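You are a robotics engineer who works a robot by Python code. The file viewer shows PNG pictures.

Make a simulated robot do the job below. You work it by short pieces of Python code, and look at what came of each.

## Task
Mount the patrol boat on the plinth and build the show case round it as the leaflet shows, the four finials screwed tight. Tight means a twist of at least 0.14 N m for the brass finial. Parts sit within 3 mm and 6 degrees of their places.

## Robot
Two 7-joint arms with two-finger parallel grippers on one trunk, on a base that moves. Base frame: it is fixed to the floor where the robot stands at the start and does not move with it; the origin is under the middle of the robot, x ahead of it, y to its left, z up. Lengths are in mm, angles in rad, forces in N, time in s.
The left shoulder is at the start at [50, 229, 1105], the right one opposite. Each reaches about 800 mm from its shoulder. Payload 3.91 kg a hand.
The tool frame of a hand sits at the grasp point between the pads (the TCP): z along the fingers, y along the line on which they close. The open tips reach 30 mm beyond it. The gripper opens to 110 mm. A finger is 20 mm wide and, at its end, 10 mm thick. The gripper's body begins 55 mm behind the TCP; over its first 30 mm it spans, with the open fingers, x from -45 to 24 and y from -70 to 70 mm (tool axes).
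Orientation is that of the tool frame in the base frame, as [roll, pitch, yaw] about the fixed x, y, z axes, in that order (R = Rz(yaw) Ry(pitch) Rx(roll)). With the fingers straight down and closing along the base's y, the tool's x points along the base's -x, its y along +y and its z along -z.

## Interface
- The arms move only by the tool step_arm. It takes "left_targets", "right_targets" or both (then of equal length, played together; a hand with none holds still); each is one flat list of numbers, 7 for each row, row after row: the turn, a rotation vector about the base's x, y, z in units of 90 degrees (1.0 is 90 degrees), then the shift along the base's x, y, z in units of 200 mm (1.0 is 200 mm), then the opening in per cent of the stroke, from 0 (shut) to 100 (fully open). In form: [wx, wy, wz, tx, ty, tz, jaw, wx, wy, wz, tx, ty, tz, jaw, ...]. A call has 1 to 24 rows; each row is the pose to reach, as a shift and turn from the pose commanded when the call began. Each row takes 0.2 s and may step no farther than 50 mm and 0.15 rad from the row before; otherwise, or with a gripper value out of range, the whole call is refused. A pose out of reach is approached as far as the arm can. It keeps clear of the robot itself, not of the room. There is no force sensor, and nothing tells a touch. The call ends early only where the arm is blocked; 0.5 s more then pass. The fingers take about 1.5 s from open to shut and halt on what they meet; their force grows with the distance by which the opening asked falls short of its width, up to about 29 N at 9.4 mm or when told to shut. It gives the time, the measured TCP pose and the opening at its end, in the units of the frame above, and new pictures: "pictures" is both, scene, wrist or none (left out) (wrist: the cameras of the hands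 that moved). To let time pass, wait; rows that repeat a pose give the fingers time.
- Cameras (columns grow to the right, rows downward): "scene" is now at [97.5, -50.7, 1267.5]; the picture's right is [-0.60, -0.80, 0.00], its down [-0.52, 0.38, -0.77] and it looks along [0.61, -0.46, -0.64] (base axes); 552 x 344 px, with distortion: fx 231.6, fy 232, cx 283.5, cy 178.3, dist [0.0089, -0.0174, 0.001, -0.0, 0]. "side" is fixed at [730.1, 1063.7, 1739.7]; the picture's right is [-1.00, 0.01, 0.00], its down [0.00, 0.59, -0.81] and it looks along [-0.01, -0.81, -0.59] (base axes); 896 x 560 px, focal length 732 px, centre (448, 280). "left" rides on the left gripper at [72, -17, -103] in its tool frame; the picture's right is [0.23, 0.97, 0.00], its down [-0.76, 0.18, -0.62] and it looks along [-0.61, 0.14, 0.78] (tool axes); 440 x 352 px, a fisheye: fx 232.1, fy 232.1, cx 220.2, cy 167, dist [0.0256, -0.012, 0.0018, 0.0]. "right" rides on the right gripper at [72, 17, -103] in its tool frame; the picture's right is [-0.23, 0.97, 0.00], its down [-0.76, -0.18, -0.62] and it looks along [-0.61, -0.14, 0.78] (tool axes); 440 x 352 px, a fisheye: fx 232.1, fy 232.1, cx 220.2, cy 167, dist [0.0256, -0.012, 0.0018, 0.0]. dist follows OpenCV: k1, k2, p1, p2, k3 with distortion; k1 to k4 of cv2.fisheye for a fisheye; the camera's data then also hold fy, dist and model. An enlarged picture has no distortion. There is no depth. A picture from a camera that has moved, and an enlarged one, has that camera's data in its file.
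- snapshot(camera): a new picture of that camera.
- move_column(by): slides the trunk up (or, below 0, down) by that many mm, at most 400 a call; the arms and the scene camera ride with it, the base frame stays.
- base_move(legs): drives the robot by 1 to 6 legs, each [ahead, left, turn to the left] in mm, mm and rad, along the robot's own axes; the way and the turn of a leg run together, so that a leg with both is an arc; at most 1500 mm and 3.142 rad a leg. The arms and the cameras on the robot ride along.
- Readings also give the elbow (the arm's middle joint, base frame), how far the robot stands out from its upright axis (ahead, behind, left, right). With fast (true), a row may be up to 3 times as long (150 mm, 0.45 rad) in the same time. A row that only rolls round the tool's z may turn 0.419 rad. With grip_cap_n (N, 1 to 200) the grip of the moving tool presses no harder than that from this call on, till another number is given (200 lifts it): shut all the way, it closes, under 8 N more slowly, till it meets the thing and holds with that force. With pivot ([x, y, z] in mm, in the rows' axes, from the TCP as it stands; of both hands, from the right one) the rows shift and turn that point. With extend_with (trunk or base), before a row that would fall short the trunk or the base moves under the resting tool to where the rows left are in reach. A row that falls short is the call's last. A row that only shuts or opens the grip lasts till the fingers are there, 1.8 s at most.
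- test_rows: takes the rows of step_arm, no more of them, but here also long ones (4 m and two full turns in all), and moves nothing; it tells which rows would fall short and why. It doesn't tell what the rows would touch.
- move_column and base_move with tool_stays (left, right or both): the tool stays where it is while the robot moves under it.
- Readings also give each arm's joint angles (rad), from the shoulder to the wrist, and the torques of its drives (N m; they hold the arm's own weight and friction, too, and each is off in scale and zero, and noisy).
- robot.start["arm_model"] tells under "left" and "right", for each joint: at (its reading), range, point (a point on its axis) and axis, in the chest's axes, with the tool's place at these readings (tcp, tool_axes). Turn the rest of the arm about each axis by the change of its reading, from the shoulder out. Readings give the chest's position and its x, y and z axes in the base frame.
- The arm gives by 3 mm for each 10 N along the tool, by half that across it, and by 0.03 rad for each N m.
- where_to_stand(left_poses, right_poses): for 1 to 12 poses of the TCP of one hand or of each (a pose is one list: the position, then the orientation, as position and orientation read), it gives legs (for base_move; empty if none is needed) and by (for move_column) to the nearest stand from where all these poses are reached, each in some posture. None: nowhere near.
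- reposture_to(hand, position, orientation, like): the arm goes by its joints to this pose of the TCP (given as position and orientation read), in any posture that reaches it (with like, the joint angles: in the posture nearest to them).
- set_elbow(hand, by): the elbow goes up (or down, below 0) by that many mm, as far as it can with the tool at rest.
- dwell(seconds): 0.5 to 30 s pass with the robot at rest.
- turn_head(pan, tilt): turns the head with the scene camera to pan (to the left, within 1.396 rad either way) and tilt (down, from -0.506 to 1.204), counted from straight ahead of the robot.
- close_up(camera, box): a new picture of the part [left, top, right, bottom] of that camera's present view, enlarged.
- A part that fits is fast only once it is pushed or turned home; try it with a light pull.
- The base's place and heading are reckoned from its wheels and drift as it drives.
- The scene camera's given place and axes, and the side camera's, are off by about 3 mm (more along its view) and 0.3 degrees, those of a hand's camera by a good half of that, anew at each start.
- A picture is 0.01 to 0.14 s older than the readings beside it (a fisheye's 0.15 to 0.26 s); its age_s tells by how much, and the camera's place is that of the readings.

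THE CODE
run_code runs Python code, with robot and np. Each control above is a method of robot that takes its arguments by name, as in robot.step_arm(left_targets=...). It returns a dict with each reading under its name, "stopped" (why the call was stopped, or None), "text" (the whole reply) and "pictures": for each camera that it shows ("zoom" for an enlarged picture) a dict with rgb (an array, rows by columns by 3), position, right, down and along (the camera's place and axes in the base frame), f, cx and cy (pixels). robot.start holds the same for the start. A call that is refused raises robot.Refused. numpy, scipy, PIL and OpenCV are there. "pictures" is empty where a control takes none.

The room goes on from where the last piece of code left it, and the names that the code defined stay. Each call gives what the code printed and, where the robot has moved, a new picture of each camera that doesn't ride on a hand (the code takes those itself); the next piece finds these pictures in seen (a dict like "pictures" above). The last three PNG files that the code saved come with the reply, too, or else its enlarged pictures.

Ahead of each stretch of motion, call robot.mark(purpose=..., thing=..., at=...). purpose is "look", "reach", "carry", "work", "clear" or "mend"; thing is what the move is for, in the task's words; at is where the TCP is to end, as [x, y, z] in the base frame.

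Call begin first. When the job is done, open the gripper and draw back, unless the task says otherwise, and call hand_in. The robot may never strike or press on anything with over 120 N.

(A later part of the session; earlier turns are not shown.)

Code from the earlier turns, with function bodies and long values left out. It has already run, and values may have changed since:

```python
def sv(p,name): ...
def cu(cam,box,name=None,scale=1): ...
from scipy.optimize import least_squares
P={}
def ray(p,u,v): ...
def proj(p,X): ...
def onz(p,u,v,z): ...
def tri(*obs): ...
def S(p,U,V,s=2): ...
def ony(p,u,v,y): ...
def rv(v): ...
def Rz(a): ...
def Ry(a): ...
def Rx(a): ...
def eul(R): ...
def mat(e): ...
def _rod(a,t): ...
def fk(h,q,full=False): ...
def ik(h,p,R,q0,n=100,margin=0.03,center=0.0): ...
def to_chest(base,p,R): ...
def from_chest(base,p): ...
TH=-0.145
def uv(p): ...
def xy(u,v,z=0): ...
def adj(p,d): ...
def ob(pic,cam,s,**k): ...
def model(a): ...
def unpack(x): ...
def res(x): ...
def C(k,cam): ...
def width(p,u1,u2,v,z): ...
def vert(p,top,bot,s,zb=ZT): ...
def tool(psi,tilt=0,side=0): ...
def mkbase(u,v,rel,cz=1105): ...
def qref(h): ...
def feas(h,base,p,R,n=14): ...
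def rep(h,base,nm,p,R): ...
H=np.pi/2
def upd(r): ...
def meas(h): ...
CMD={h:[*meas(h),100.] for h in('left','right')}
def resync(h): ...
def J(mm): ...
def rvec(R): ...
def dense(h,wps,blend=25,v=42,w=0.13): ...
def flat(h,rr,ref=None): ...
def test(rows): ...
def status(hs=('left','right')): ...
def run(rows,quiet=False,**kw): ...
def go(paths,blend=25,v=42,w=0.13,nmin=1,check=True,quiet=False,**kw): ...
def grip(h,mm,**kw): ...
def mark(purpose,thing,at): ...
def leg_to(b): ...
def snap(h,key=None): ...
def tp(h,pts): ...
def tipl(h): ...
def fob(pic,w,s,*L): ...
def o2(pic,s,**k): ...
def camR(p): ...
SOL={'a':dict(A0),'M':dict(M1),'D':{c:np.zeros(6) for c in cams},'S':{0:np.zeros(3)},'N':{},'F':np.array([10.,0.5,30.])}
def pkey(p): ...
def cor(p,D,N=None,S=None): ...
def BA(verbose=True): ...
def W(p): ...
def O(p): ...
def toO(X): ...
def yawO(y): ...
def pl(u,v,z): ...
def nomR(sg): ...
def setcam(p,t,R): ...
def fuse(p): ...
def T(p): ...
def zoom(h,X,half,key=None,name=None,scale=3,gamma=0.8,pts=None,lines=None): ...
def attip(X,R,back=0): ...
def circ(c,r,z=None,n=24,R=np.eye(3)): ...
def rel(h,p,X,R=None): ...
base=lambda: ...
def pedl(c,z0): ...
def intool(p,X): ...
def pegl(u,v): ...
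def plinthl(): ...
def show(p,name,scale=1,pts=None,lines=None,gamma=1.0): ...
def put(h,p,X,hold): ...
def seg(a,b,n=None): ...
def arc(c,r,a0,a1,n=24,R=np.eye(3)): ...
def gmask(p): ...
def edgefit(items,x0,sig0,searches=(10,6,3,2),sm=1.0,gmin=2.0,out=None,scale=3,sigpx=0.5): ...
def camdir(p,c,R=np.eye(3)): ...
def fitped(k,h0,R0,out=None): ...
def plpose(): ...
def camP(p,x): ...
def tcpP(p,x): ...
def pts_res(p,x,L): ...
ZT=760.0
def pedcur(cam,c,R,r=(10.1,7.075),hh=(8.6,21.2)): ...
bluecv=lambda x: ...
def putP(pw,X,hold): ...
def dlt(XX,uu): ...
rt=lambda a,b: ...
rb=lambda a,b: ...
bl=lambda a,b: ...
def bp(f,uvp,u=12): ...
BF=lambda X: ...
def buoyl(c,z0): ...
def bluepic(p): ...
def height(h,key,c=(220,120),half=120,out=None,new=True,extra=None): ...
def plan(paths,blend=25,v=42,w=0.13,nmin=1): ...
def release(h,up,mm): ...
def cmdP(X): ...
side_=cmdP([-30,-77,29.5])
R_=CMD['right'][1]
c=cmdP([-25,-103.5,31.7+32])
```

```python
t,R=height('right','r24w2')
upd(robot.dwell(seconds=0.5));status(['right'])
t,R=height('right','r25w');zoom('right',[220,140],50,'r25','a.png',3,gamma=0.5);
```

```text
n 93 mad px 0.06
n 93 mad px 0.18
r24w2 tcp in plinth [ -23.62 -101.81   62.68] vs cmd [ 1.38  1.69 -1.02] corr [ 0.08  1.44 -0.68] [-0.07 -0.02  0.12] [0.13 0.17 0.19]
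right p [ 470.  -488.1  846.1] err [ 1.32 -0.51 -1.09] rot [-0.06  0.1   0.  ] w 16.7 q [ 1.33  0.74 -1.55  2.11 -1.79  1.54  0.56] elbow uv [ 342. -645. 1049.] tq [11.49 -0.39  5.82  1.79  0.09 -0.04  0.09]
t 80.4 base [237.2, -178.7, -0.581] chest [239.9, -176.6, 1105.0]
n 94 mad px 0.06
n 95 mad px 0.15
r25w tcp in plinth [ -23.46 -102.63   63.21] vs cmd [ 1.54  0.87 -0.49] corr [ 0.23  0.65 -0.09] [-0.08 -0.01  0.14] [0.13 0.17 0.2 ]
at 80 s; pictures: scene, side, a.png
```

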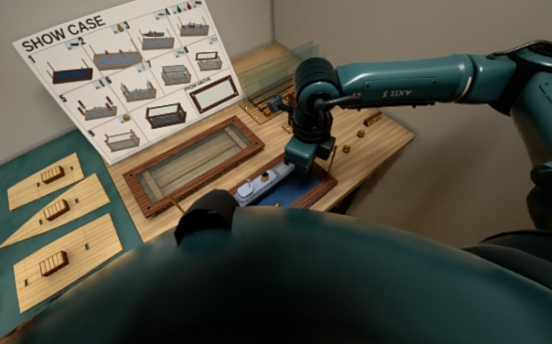

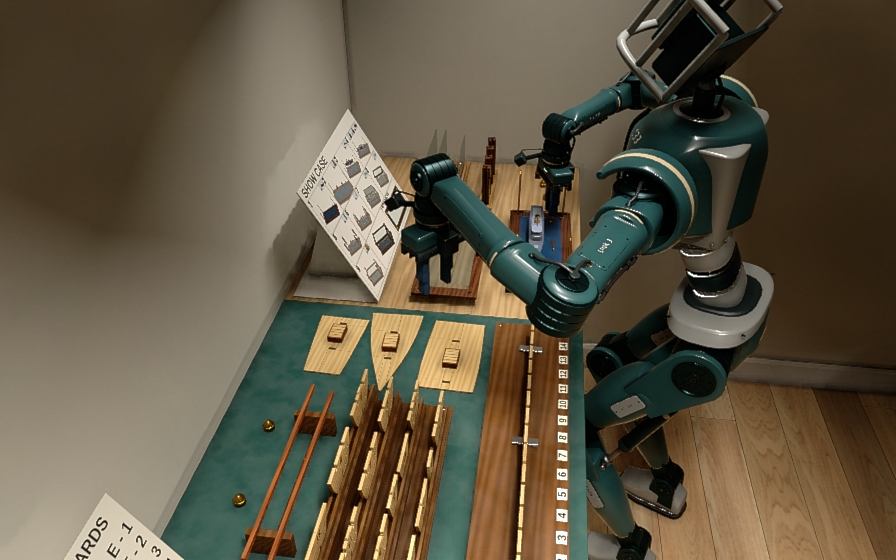

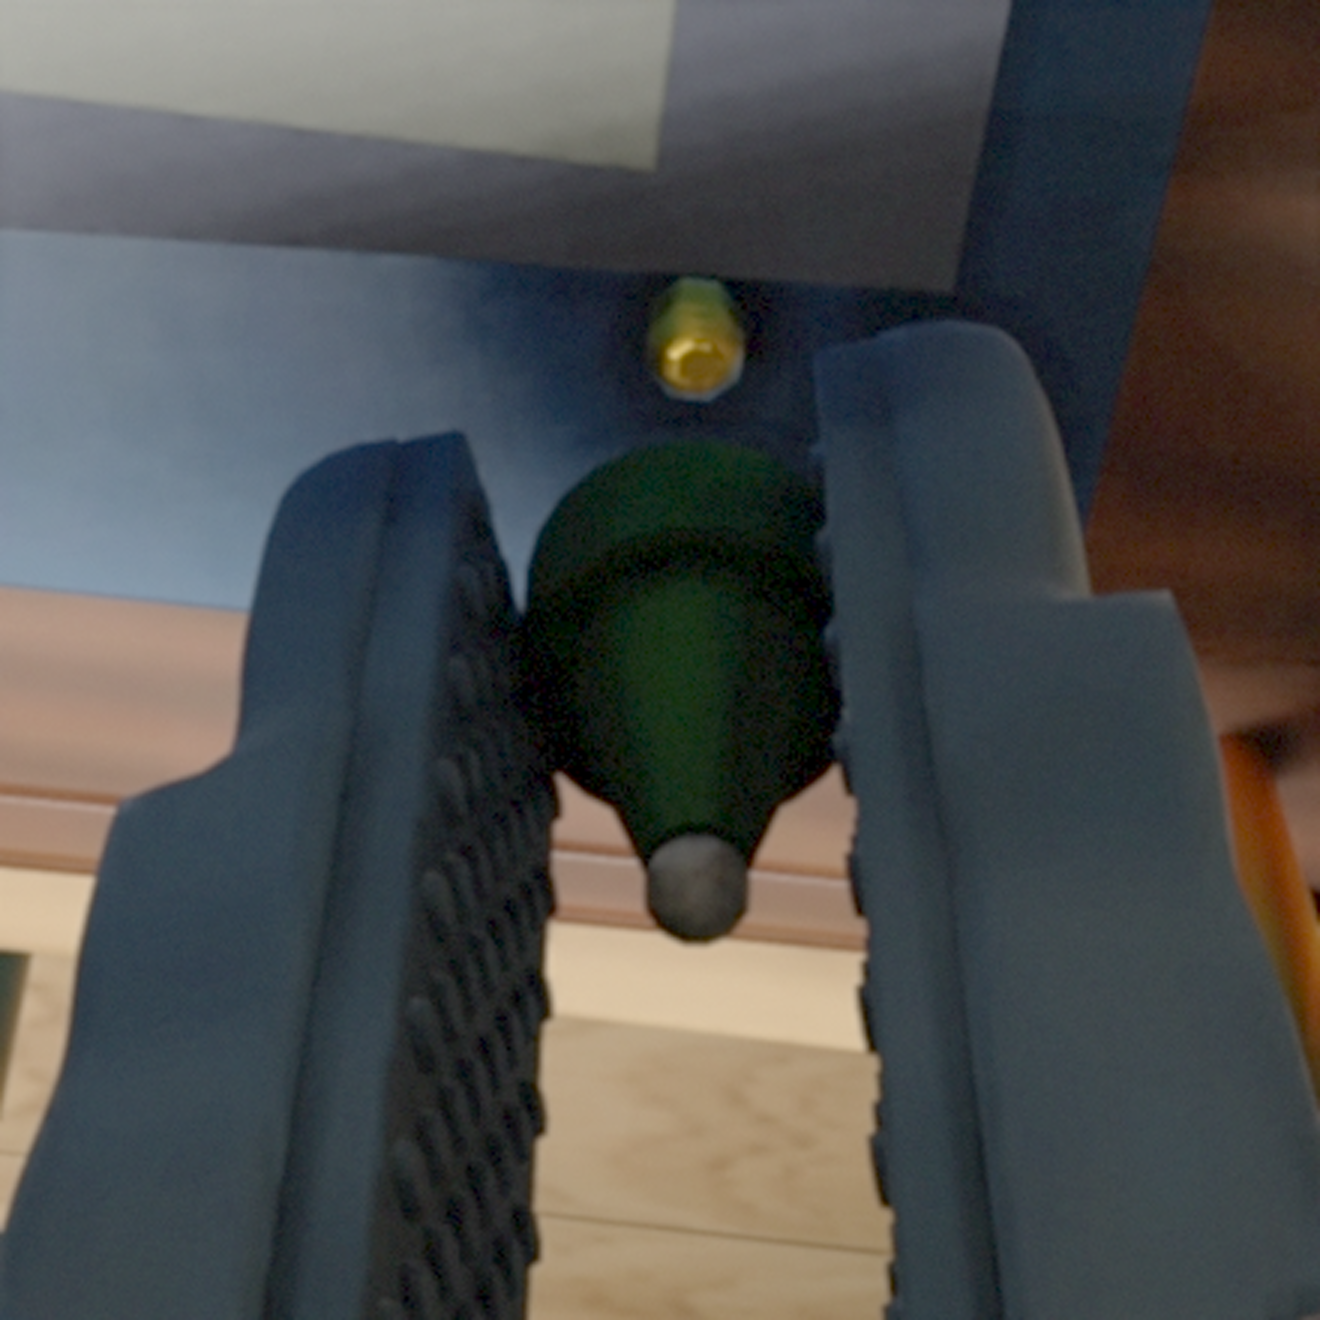

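```python
def go(paths,blend=25,v=42,w=0.13,nmin=1,check=True,quiet=False,settle=0,**kw):
    rows=plan(paths,blend,v,w,nmin)
    for h in rows: rows[h]=rows[h]+[rows[h][-1]]*settle
    if check:
        t=test(rows)
        if 'short' in t: print('TEST:',t);raise RuntimeError('test')
    return run(rows,quiet,**kw)
q=T(P['r25']);b=onz(*S(q,697,888,3),31.1-26);print(b,onz(*S(q,697,441,3),31.1))
cam=camP(P['r25'],P['r25w']['x']);pg=onz(*S(cam,696,362,3),5);print('peg',pg)
hR=np.array([b[0],b[1],31.1]);tg=np.array([(pg[0]-26)/2,(pg[1]-104)/2,0])
c=putP(P['r25w'],tg,hR)
mark('carry','green buoy',c)
go({'right':[(c+[0,0,8],None,None,9)]},settle=1,quiet=True)
t,R=height('right','r26w');print('buoy',t+R@hR,'target',tg)
```

```text
[-3.27 -0.09  5.1 ] [ 5.85  2.21 31.1 ]
peg [ -25.88 -104.12    5.  ]
n 85 mad px 0.08
n 86 mad px 0.15
r26w tcp in plinth [ -23.   -103.1    39.21] vs cmd [ 1.34  0.74 -0.37] corr [0.62 1.08 0.7 ] [ 0.03 -0.01  0.13] [0.08 0.13 0.16]
buoy [ -26.09 -104.14    8.11] target [ -25.94 -104.06    0.  ]
at 82 s; pictures: scene, side, 269_zoom.png
```

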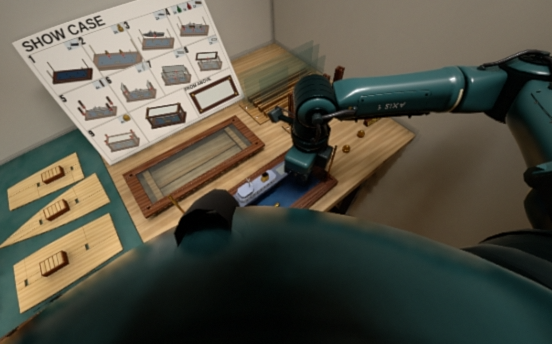

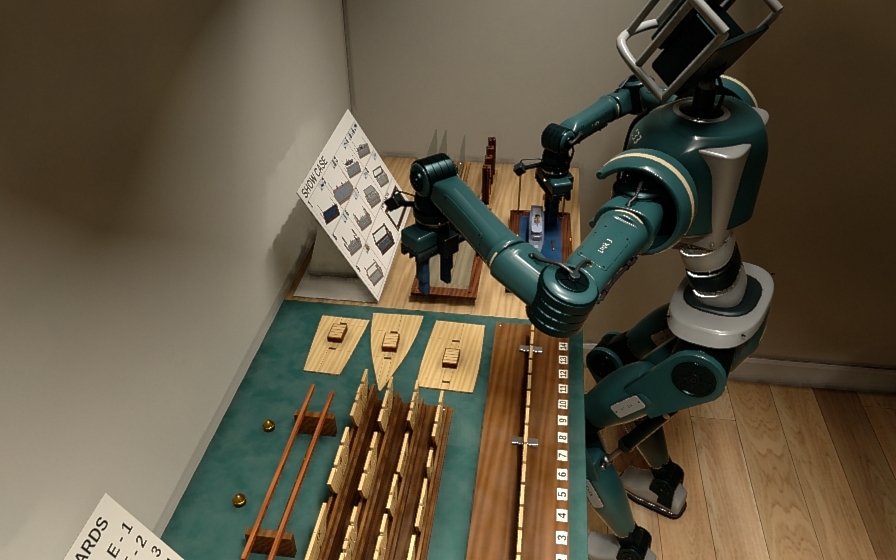

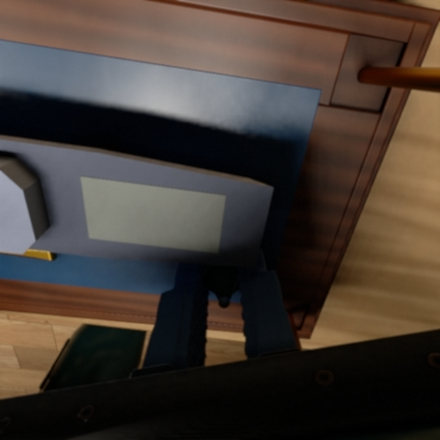

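```python
c=putP(P['r26w'],tg,hR)
mark('work','green buoy',c)
go({'right':[(c+[0,0,1.5],None,None,2.5)]},settle=0,quiet=True)
t,R=height('right','r27w');b=t+R@hR;print('buoy',b)
if b[2]<3:
    go({'right':[(c+[0,0,-4],None,None,3)]})
    t,R=height('right','r28w');print('buoy',t+R@hR)
zoom('right',[220,160],50,'r28','a.png',2,gamma=0.5);
```

```text
n 83 mad px 0.05
n 83 mad px 0.12
r27w tcp in plinth [ -23.29 -103.02   32.84] vs cmd [ 0.89  0.74 -0.13] corr [-0.47  1.06  0.7 ] [-0.02 -0.    0.13] [0.07 0.12 0.15]
buoy [ -26.41 -104.1     1.74]
right p [ 469.8 -487.7  813.6] err [0.34 0.23 2.64] rot [-0.02 -0.06  0.06] w 16.7 q [ 1.27  0.73 -1.59  2.08 -1.87  1.49  0.54] elbow uv [ 340. -638. 1033.] tq [7.87 0.94 3.14 0.76 0.01 0.06 0.02]
t 83.4 base [237.2, -178.7, -0.581] chest [239.7, -176.3, 1105.2]
n 82 mad px 0.06
n 82 mad px 0.13
r28w tcp in plinth [ -23.23 -103.03   30.96] vs cmd [0.95 0.72 3.49] corr [0.26 0.17 0.14] [-0.04 -0.01  0.07] [0.07 0.12 0.15]
buoy [ -26.3  -104.11   -0.14]
at 83 s; pictures: scene, side, a.png
```

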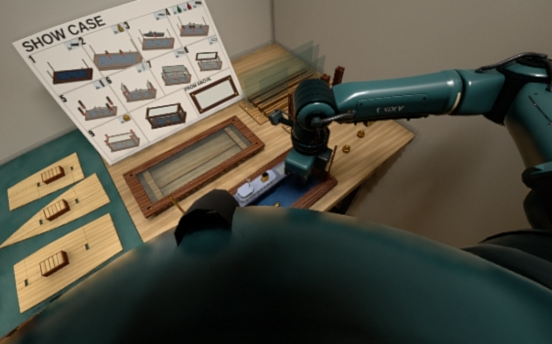

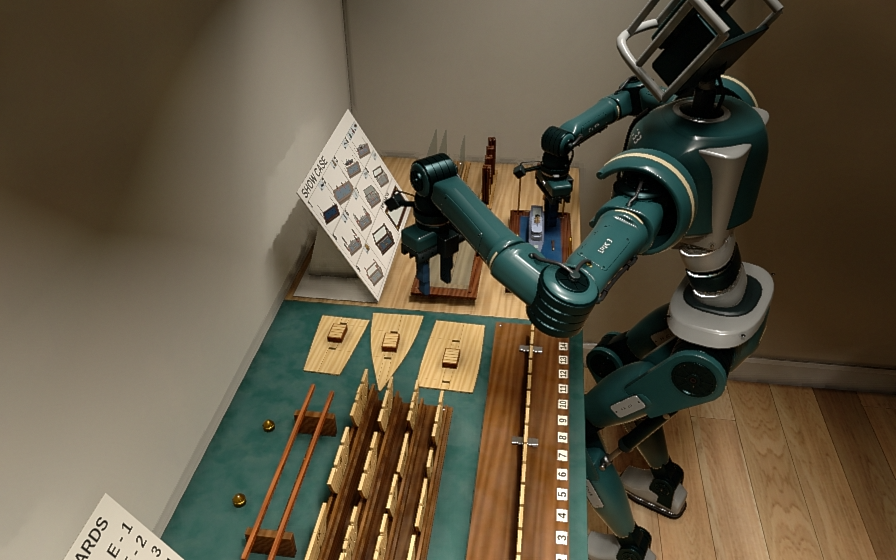

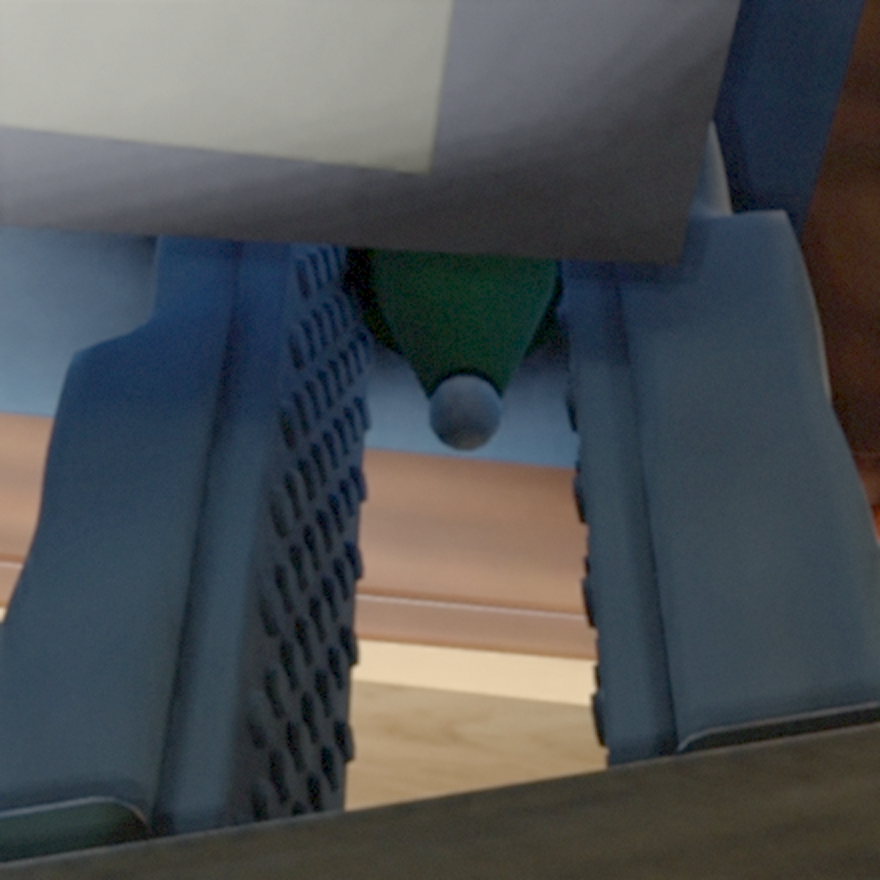

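```python
o,d=ray(*S(T(fuse(dict(snap('right'),stand=1))),866,590,2));print('housing',o+d*(22-o[0])/d[0])
pyaw_=TH-0.0585;pc=xy(571.5,-720.3,ZT)
Rn=tool(pyaw_,np.radians(-8),np.radians(-4));gp=pc+Rz(pyaw_)@np.array([0,5,5.5]);print(uv(Rn[:,2]))
mark('clear','green buoy',CMD['right'][0]+[0,0,120]);release('right',3.5,23)
c=CMD['right'][0]
mark('reach','name plate',attip(gp,Rn))
go({'right':[(c+[0,0,135],None,J(26)),(xy(555,-560,962),tool(TH+0.1,np.radians(-4),np.radians(-2)),J(60)),(attip(gp,Rn,125),Rn,J(79)),(attip(gp,Rn,28),Rn,J(79))]},blend=40,v=40,settle=1)
def platel(c,R): 
    return [[c+R@np.array(q) for q in L] for L in([(7.85,31.4,0),(-7.85,31.4,0),(-7.85,-31.4,0),(7.85,-31.4,0),(7.85,31.4,0)],[(7.85,31.4,15.3),(-1.7,31.4,15.3),(-1.7,-31.4,15.3),(7.85,-31.4,15.3),(7.85,31.4,15.3)])]
zoom('right',pc+[0,0,8],85,'r29','a.png',3,lines=platel(pc,Rz(pyaw_)));
```

```text
housing [ 22.    53.23 -97.16]
[ 0.13 -0.08 -0.99]
right p [ 454.  -786.4  821. ] err [-1.37 -1.57 -1.8 ] rot [ 0.16  0.41 -0.19] w 78.5 q [ 1.31  1.07 -1.49  1.5  -1.76  1.28  0.07] elbow uv [ 242. -673. 1058.] tq [11.94  0.96  6.38  0.82  0.02 -0.21  0.09]
t 88.2 base [237.2, -178.7, -0.581] chest [240.2, -175.6, 1100.6]
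at 88 s; pictures: scene, side, a.png
```

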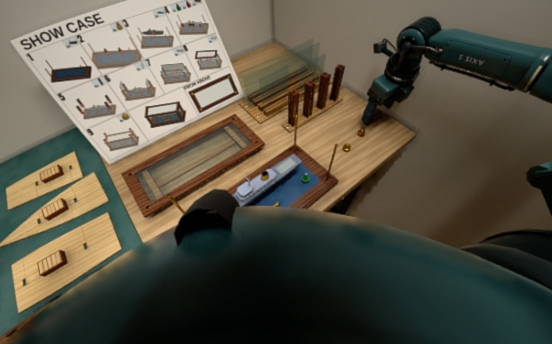

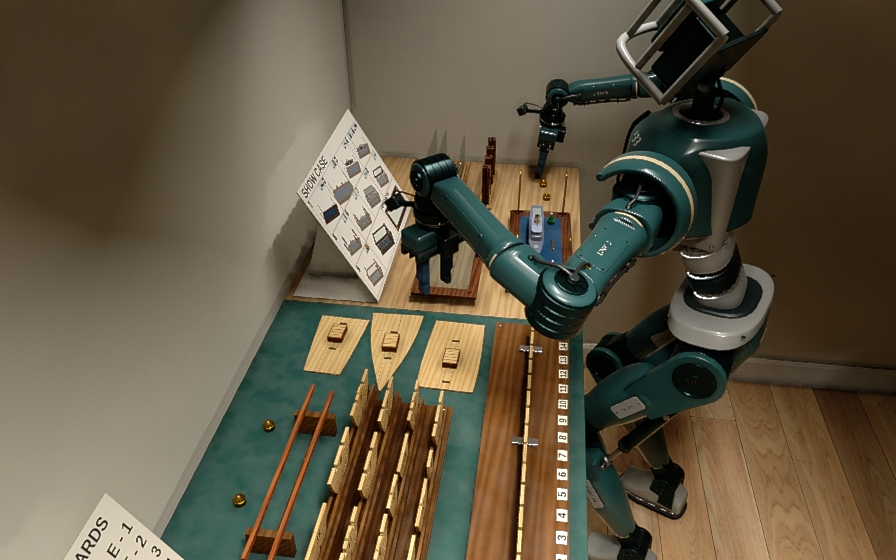

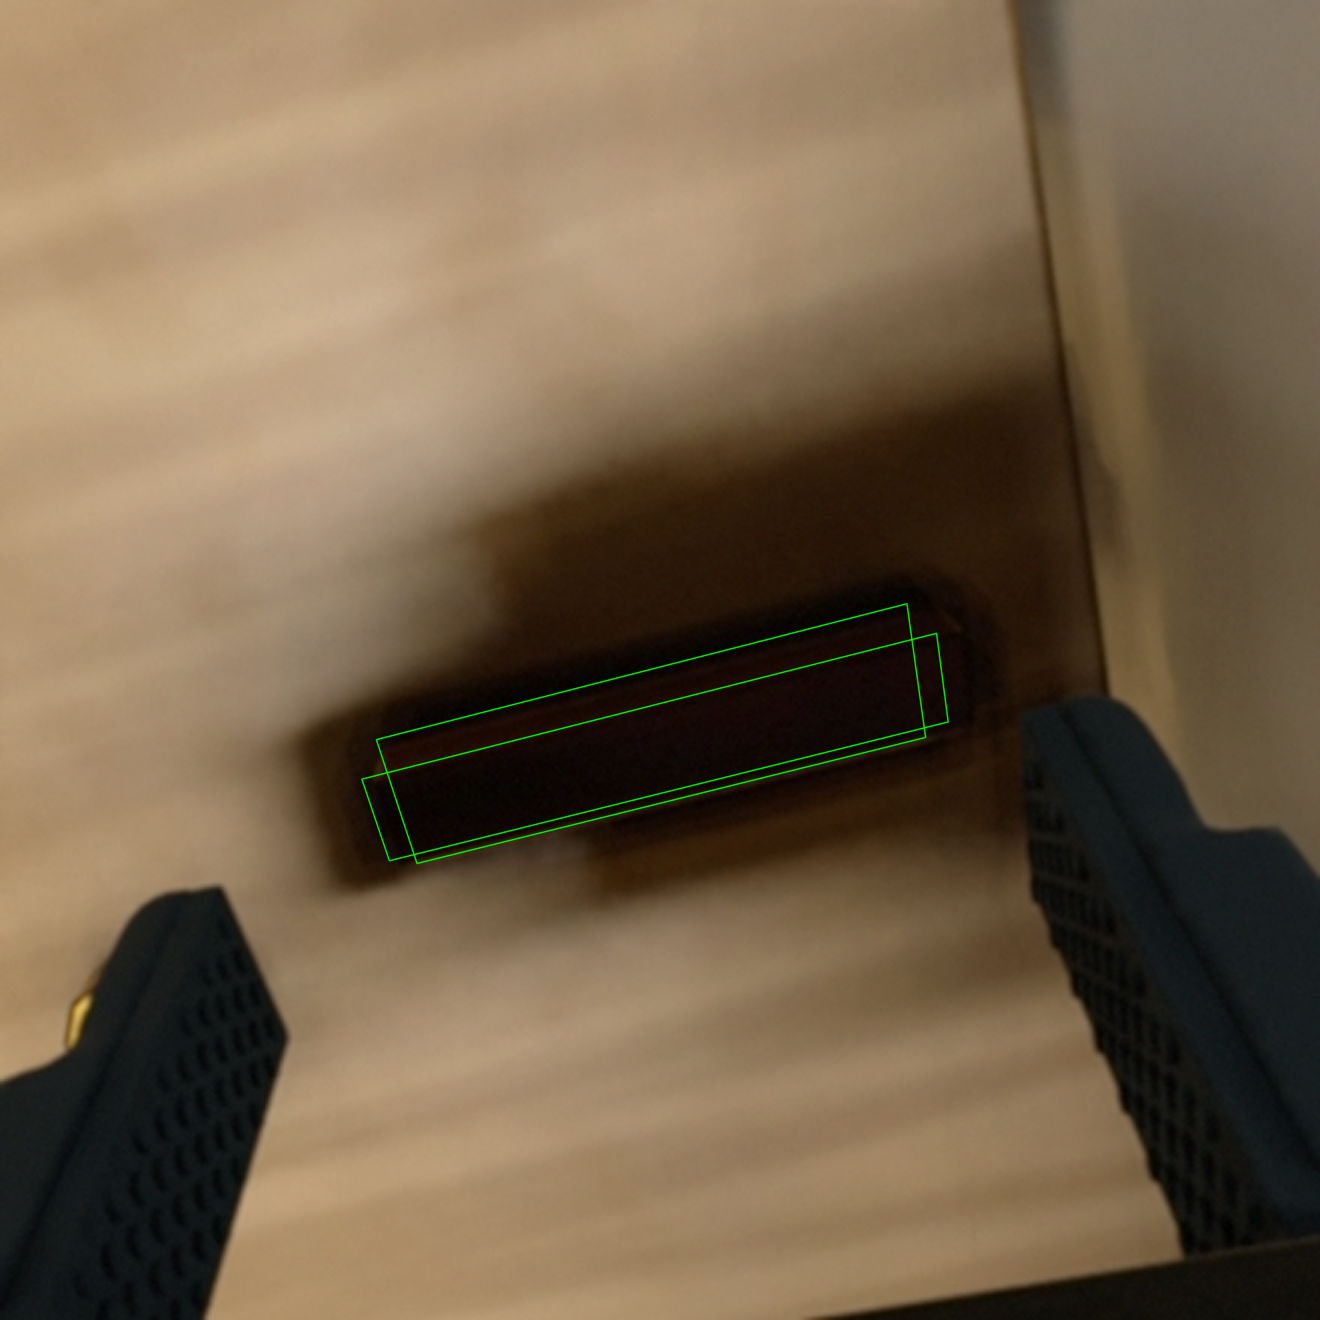

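```python
def avgzoom(h,X,half,key,n=6):
    p=zoom(h,X,half,key);acc=p['rgb'].astype(float);s=robot.snapshot(camera=h)['pictures'][h]
    for i in range(n-1): acc+=zoom(h,X,half)['rgb']
    p['rgb']=acc/n;return p
def showb(p,name,scale=3,gain=3,gamma=0.6,cam=None,**k):
    q=dict(cam or O(p));q['rgb']=np.clip(p['rgb']*gain,0,255);show(q,name,scale,gamma=gamma,**k)
p=avgzoom('right',pc+[0,0,8],55,'r29b');showb(p,'a.png',3,gain=4,lines=platel(pc,Rz(pyaw_)))
```

```text
at 88 s; pictures: a.png
```

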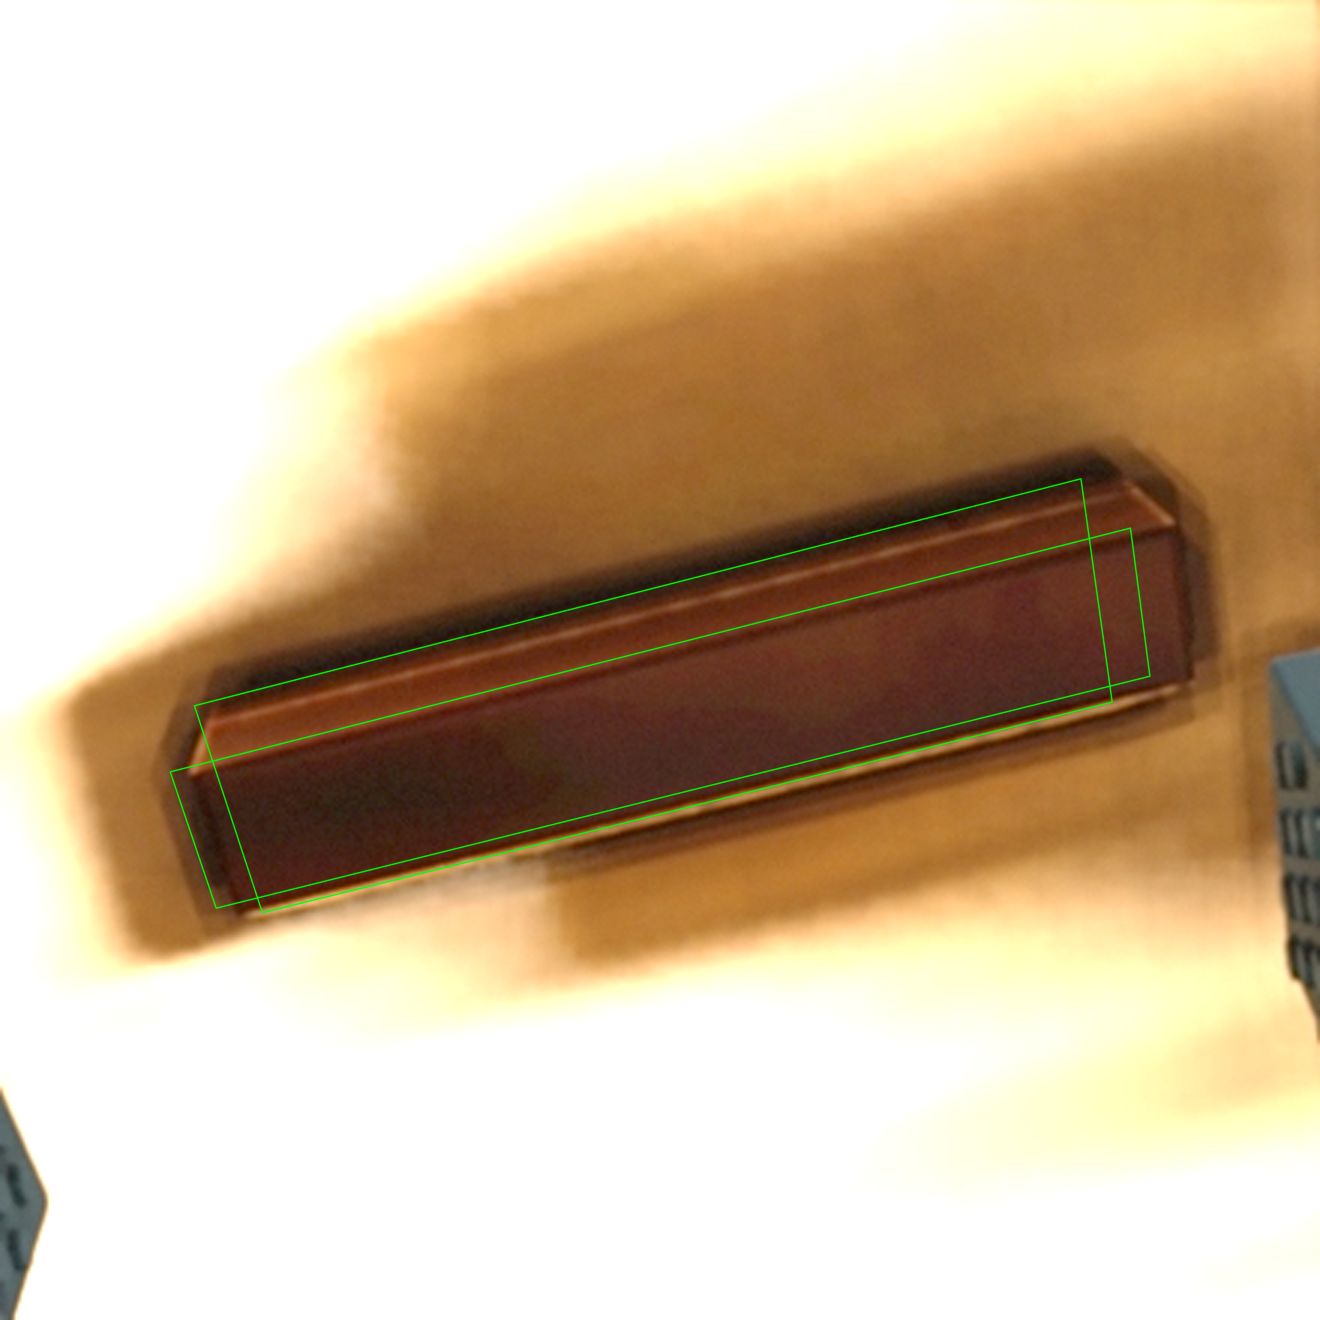

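```python
p=P['r29b'];cs=np.array([onz(*S(O(p),*q,3),ZT+15.5) for q in((191,775),(1175,524),(1191,680),(240,917))]);print(uv(cs),p['raw'],p['cmd'][0])
d=(cs[0]+cs[3]-cs[1]-cs[2])/2;pyaw_=np.arctan2(d[1],d[0])-H;print(np.linalg.norm(d),pyaw_-TH)
pc=cs.mean(0)+Rz(pyaw_)@np.array([-3.1,0,0]);pc[2]=ZT
Rn=tool(pyaw_,np.radians(-8));gp=pc+Rz(pyaw_)@np.array([0,4,4.0])
c=rel('right',p,attip(gp,Rn));c[2]=(c[2]+attip(gp,Rn)[2])/2;print(uv(c))
go({'right':[(c,Rn,J(78))]},v=9,quiet=True)
grip('right',0)
p=avgzoom('right',[220,155],75,'r30',4);showb(p,'a.png',3,gain=3)
```

```text
[[ 580.59 -690.68  775.5 ]
 [ 576.92 -754.82  775.5 ]
 [ 566.95 -754.04  775.5 ]
 [ 570.6  -690.2   775.5 ]] (array([ 454.26, -785.55,  822.36]), array([ 454. , -786.4,  821. ])) [ 455.37 -784.83  822.8 ]
64.09717576086236 -0.057124592881505204
[ 567.79 -716.71  794.27]
right p [ 458.5 -790.   795.4] err [0.23 1.23 1.13] rot [-0.74 -0.05  0.48] w 63.3 q [ 1.25  1.04 -1.49  1.41 -1.71  1.21 -0.02] elbow uv [ 252. -671. 1048.] tq [12.26  4.61  5.92 -1.04 -0.57 -0.32  0.17]
t 90.6 base [237.2, -178.7, -0.581] chest [239.1, -175.5, 1102.2]
at 91 s; pictures: scene, side, a.png
```

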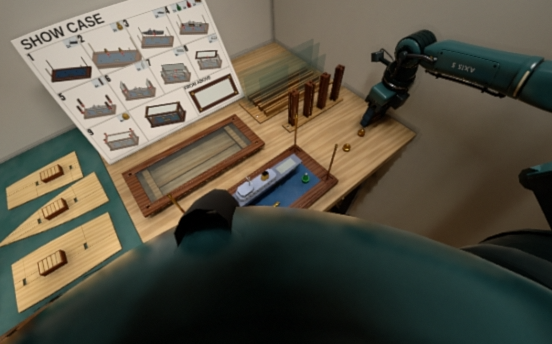

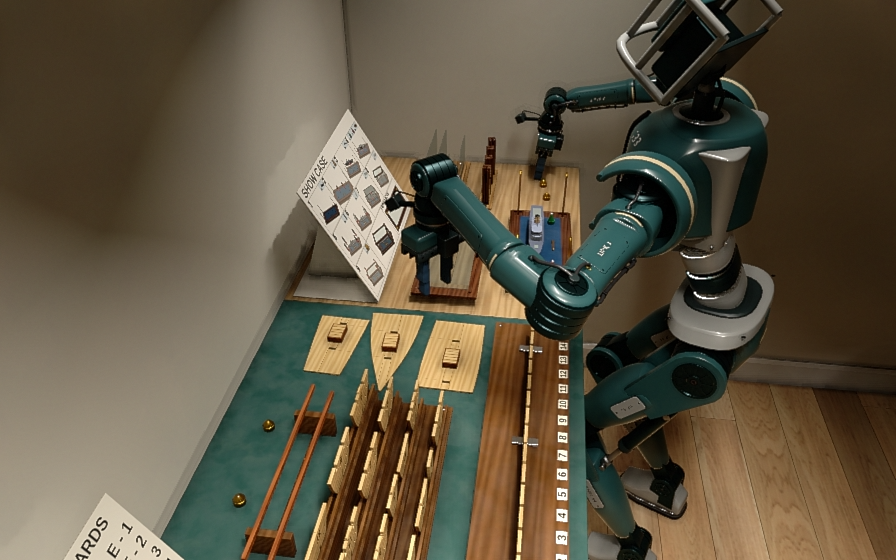

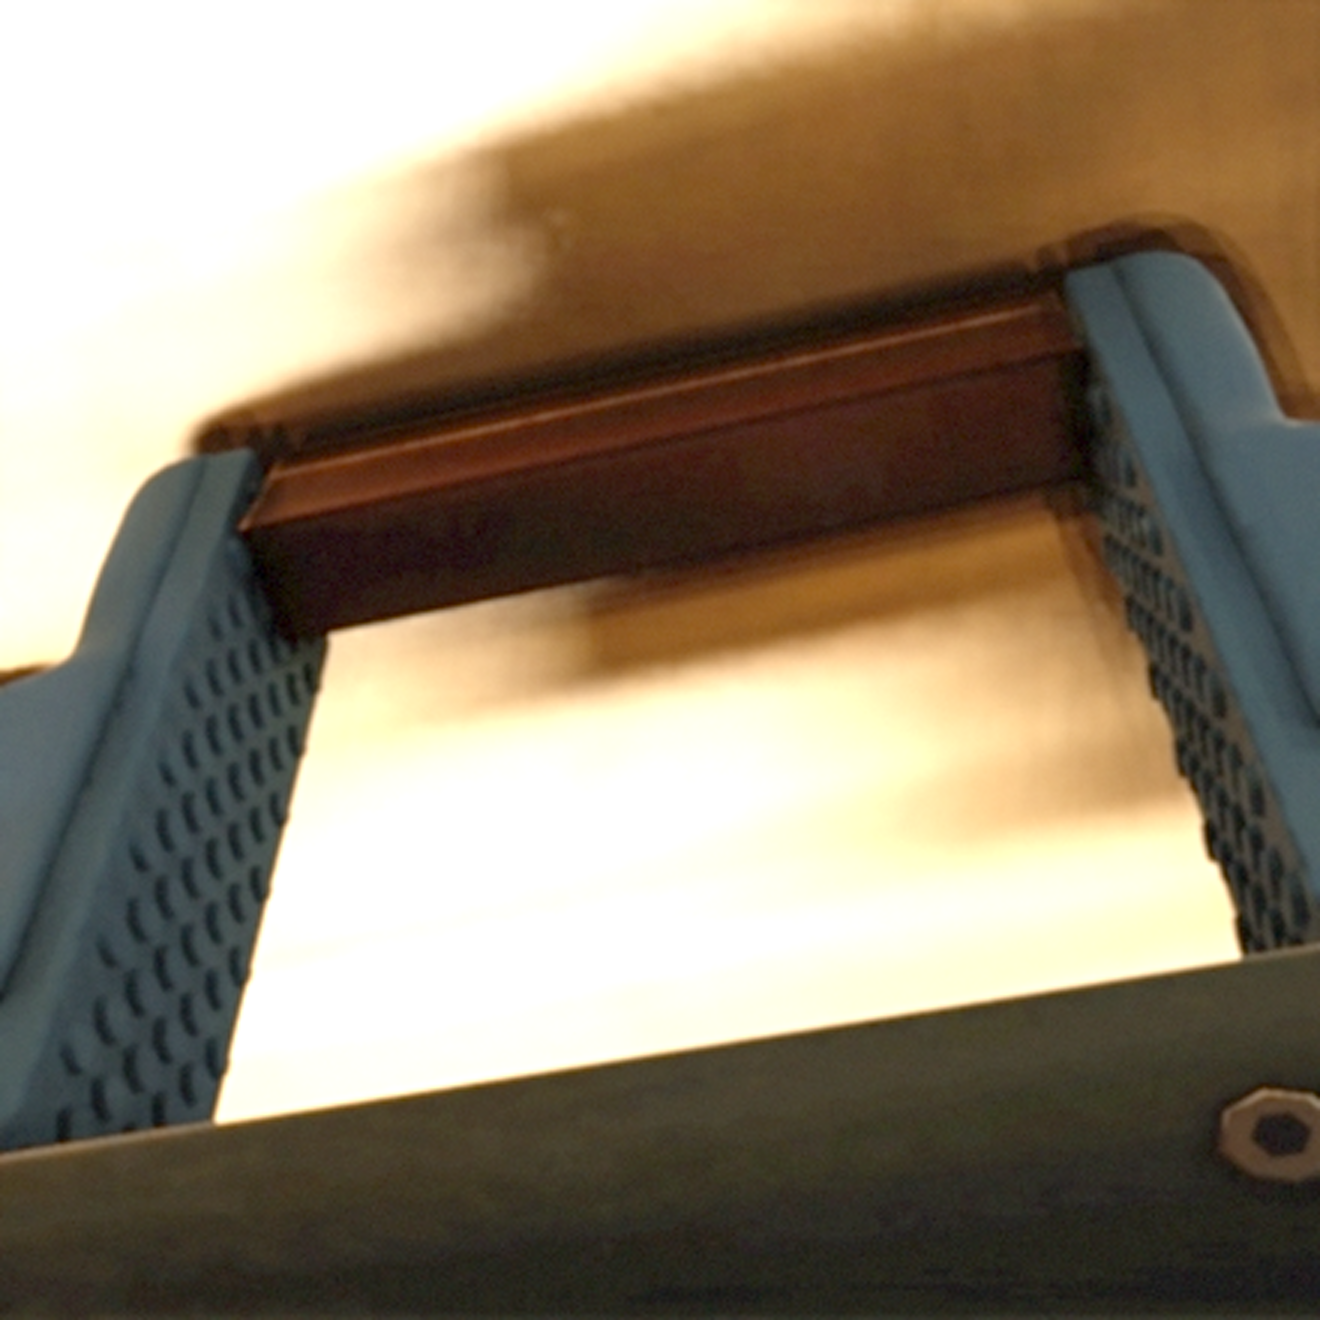

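```python
p=P['r30'];t,R=p['tcp'];zpl=(t[2]-ZT);print('tcp height',zpl)
c=CMD['right'][0];Rq=tool(yawO(SOL['a']['pyaw']),np.radians(-8))
hP=Rn.T@np.array([0,0,-34.5])+np.array([-4.2,0,0])*0;hP=Rn.T@(pc+Rz(pyaw_)@np.array([0,4,0])-attip(gp,Rn));print(hP)
tq=cmdP([-30,0,26])-Rq@hP
mark('carry','name plate',tq)
go({'right':[(c+xy(0,14,22),None,None,18),(c+xy(-8,60,150),None,None),(cmdP([-25,-150,185]),Rq,None),(tq+[0,0,110],Rq,None),(tq,Rq,None)]},blend=30,v=40,settle=1)
t,R=height('right','r31w',out='b.png')
p=avgzoom('right',[220,145],75,'r31',4);showb(p,'a.png',3,gain=2)
```

```text
tcp height 35.437033956467985
[-0.56 -0.   33.96]
right p [ 471.8 -385.   842.3] err [ 0.2  -1.28 -0.9 ] rot [ 0.15  0.48 -0.13] w 63.3 q [ 1.37  0.48 -1.65  2.24 -1.95  1.51  1.31] elbow uv [ 411. -600. 1045.] tq [11.16 -0.52  5.36  2.05 -0.09 -0.1   0.1 ]
t 94.7 base [237.2, -178.7, -0.581] chest [239.3, -176.6, 1101.0]
n 128 mad px 0.10
n 126 mad px 0.19
r31w tcp in plinth [-33.4    2.11  59.03] vs cmd [ 0.78  2.11 -0.67] corr [ 0.07  3.22 -0.39] [-0.19 -0.01 -0.06] [0.14 0.38 0.17]
at 95 s; pictures: scene, side, b.png, a.png
```

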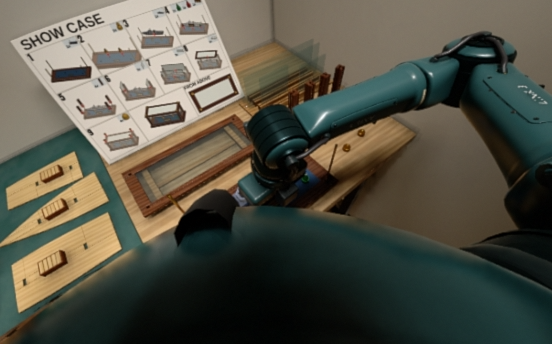

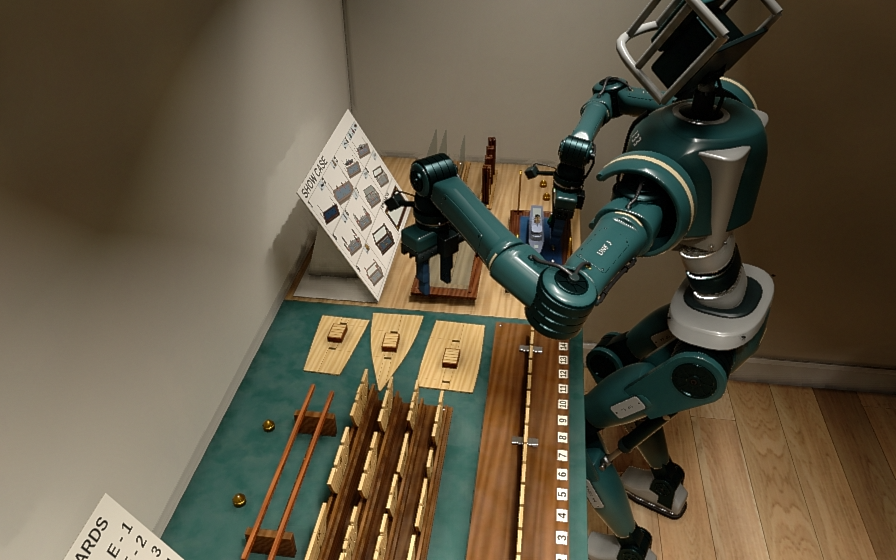

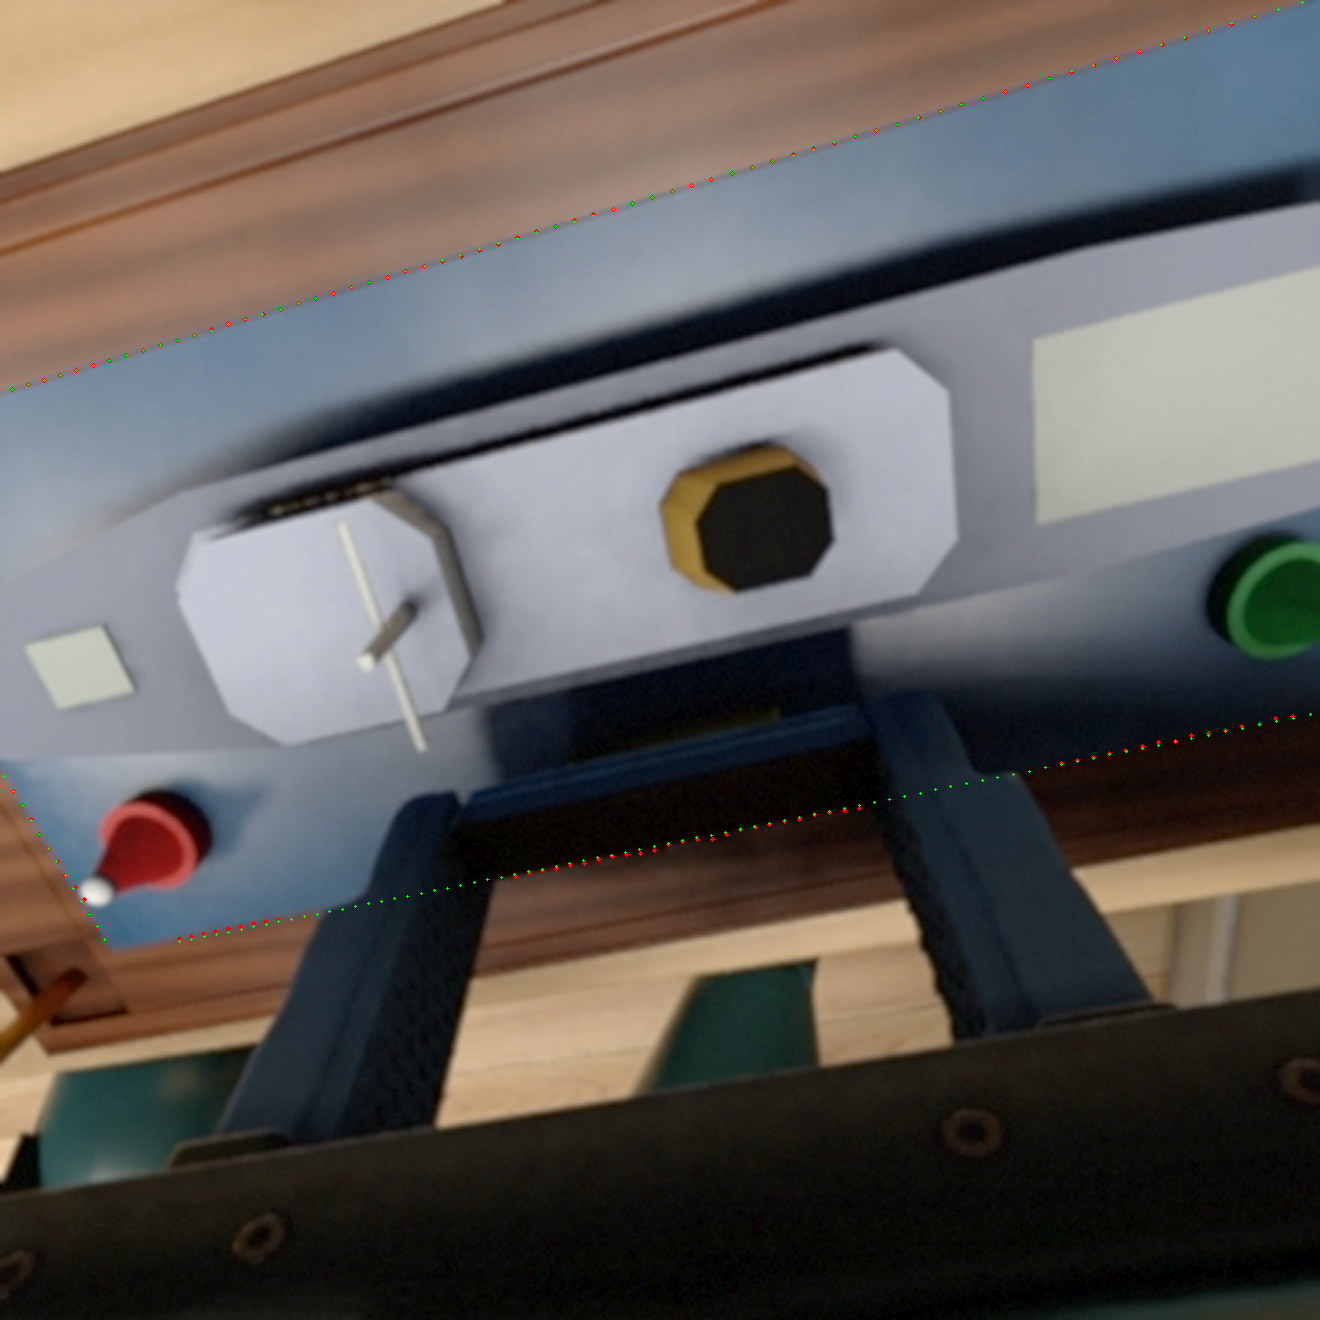

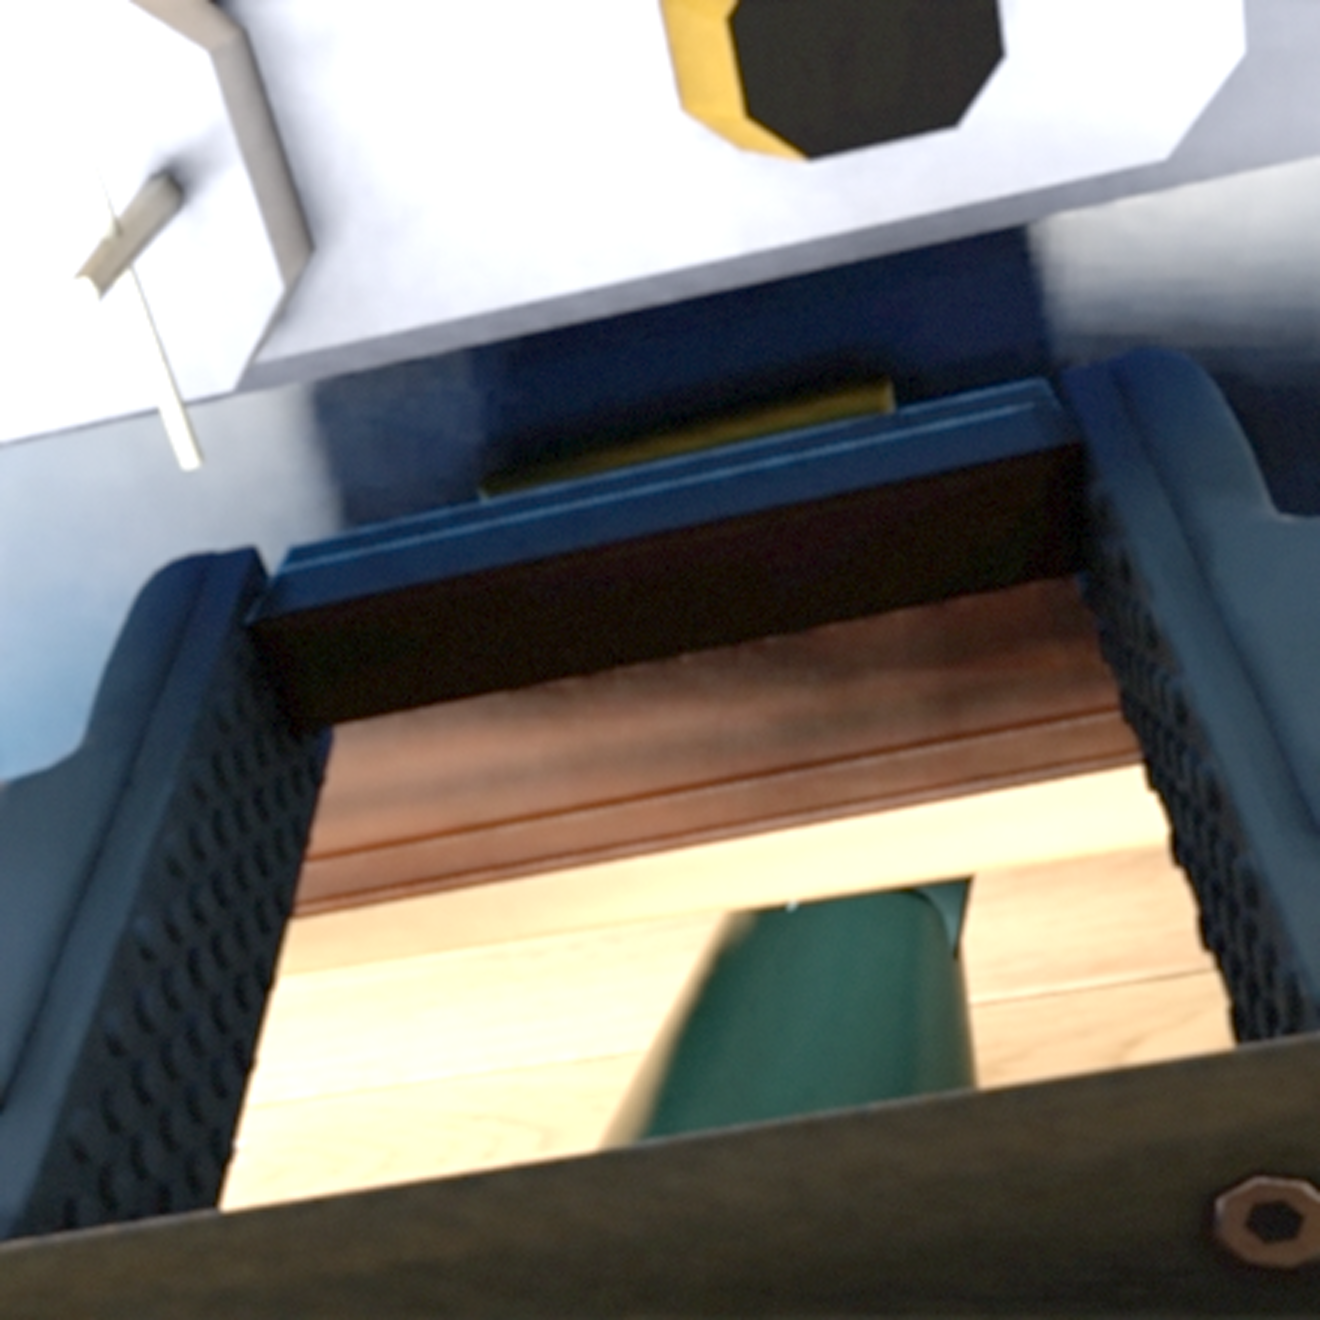

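```python
f5=dlt([rb(1,1),rb(-1,1),rb(1,-1),rb(-1,-1),bl(-1,1),bl(-1,-1),bl(1,-1),(12,74,42.3),(12,-20,67.3),(12,-76.8,42.3),(-26,104,28),(-26,-104,28)],[(366,534),(357,692),(1029,437),(1017,588),(388,670),(982,578),(992,447),(472,496),(660,424),(816,448),(420,583),(893,513)])
for q in((617,621),(764,598)): print('front bottom',least_squares(lambda x:f5([x[0],x[1],0])-q,[0,0]).x)
for q in((600,572),(747,551)): print('back top',least_squares(lambda x:f5([x[0],x[1],15.5])-q,[0,0]).x)
def bluecv2(x): return [seg([49.65,-125,0],[49.65,125,0],80),seg([-49.65,50,0],[-49.65,125,0],30),seg([-49.65,-125,0],[-49.65,-45,0],30),seg([-1,-55,42.5],[1,-55,42.5],3)][:3]
p=P['r31w'];x,sd=edgefit([(p,lambda x:camP(p,x),bluecv2,True)],np.zeros(6),[2,1.5,2,.002,.002,.003],searches=(4,2,2));print(x[:3],np.degrees(x[3:]),sd[:3]);p['x']=x
cam=camP(P['r31'],x);t,R=tcpP(p,x);print('tcp',t)
print('rib base back',onz(*S(cam,479,484,3),0),onz(*S(cam,891,377,3),0))
cw=camP(p,x);print('hatch',onz(*S(cw,80,667,3),42.5),'funnel',onz(*S(cw,764,528,3),67.3),'blue FL',onz(*S(cw,113,950,3),0),'red',onz(*S(cw,95,890,3),26))
for zb in(23.5,24.0,24.5):
    print(zb,'bottom back',[onz(*S(cam,*q,3),zb) for q in((291,548),(1043,378))],'top back',[onz(*S(cam,*q,3),zb+15.5) for q in((248,623),(1084,441))],'top front',[onz(*S(cam,*q,3),zb+15.5) for q in((335,722),(1075,574))])
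```

```text
res [0.4 0.4 1.6 1.1 1.2 1.1 1.7 1.4 1.4 2.2 2.  1.5]
front bottom [-39.23  33.51]
front bottom [-38.99 -31.37]
back top [-21.71  33.06]
back top [-22.47 -31.65]
n 99 mad px 0.05
[-0.04  0.    0.49] [-0.   -0.   -0.03] [0.14 1.5  0.11]
tcp [-33.5   -1.11  59.92]
rib base back [-28.9   18.96   0.  ] [-27.2  -21.62   0.  ]
hatch [12.03 72.92 42.5 ] funnel [ 11.85 -21.69  67.3 ] blue FL [-49.33 128.35   0.  ] red [-25.91 103.05  26.  ]
23.5 bottom back [array([-23.44,  31.35,  23.5 ]), array([-22.68, -32.96,  23.5 ])] top back [array([-23.51,  31.64,  39.  ]), array([-22.91, -33.71,  39.  ])] top front [array([-33.26,  27.65,  39.  ]), array([-33.18, -31.88,  39.  ])]
24.0 bottom back [array([-23.27,  31.18,  24.  ]), array([-22.51, -32.91,  24.  ])] top back [array([-23.33,  31.45,  39.5 ]), array([-22.73, -33.65,  39.5 ])] top front [array([-33.03,  27.48,  39.5 ]), array([-32.96, -31.82,  39.5 ])]
24.5 bottom back [array([-23.11,  31.02,  24.5 ]), array([-22.35, -32.86,  24.5 ])] top back [array([-23.14,  31.27,  40.  ]), array([-22.55, -33.59,  40.  ])] top front [array([-32.81,  27.31,  40.  ]), array([-32.74, -31.77,  40.  ])]
at 95 s; pictures: none, as the robot has not moved
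```

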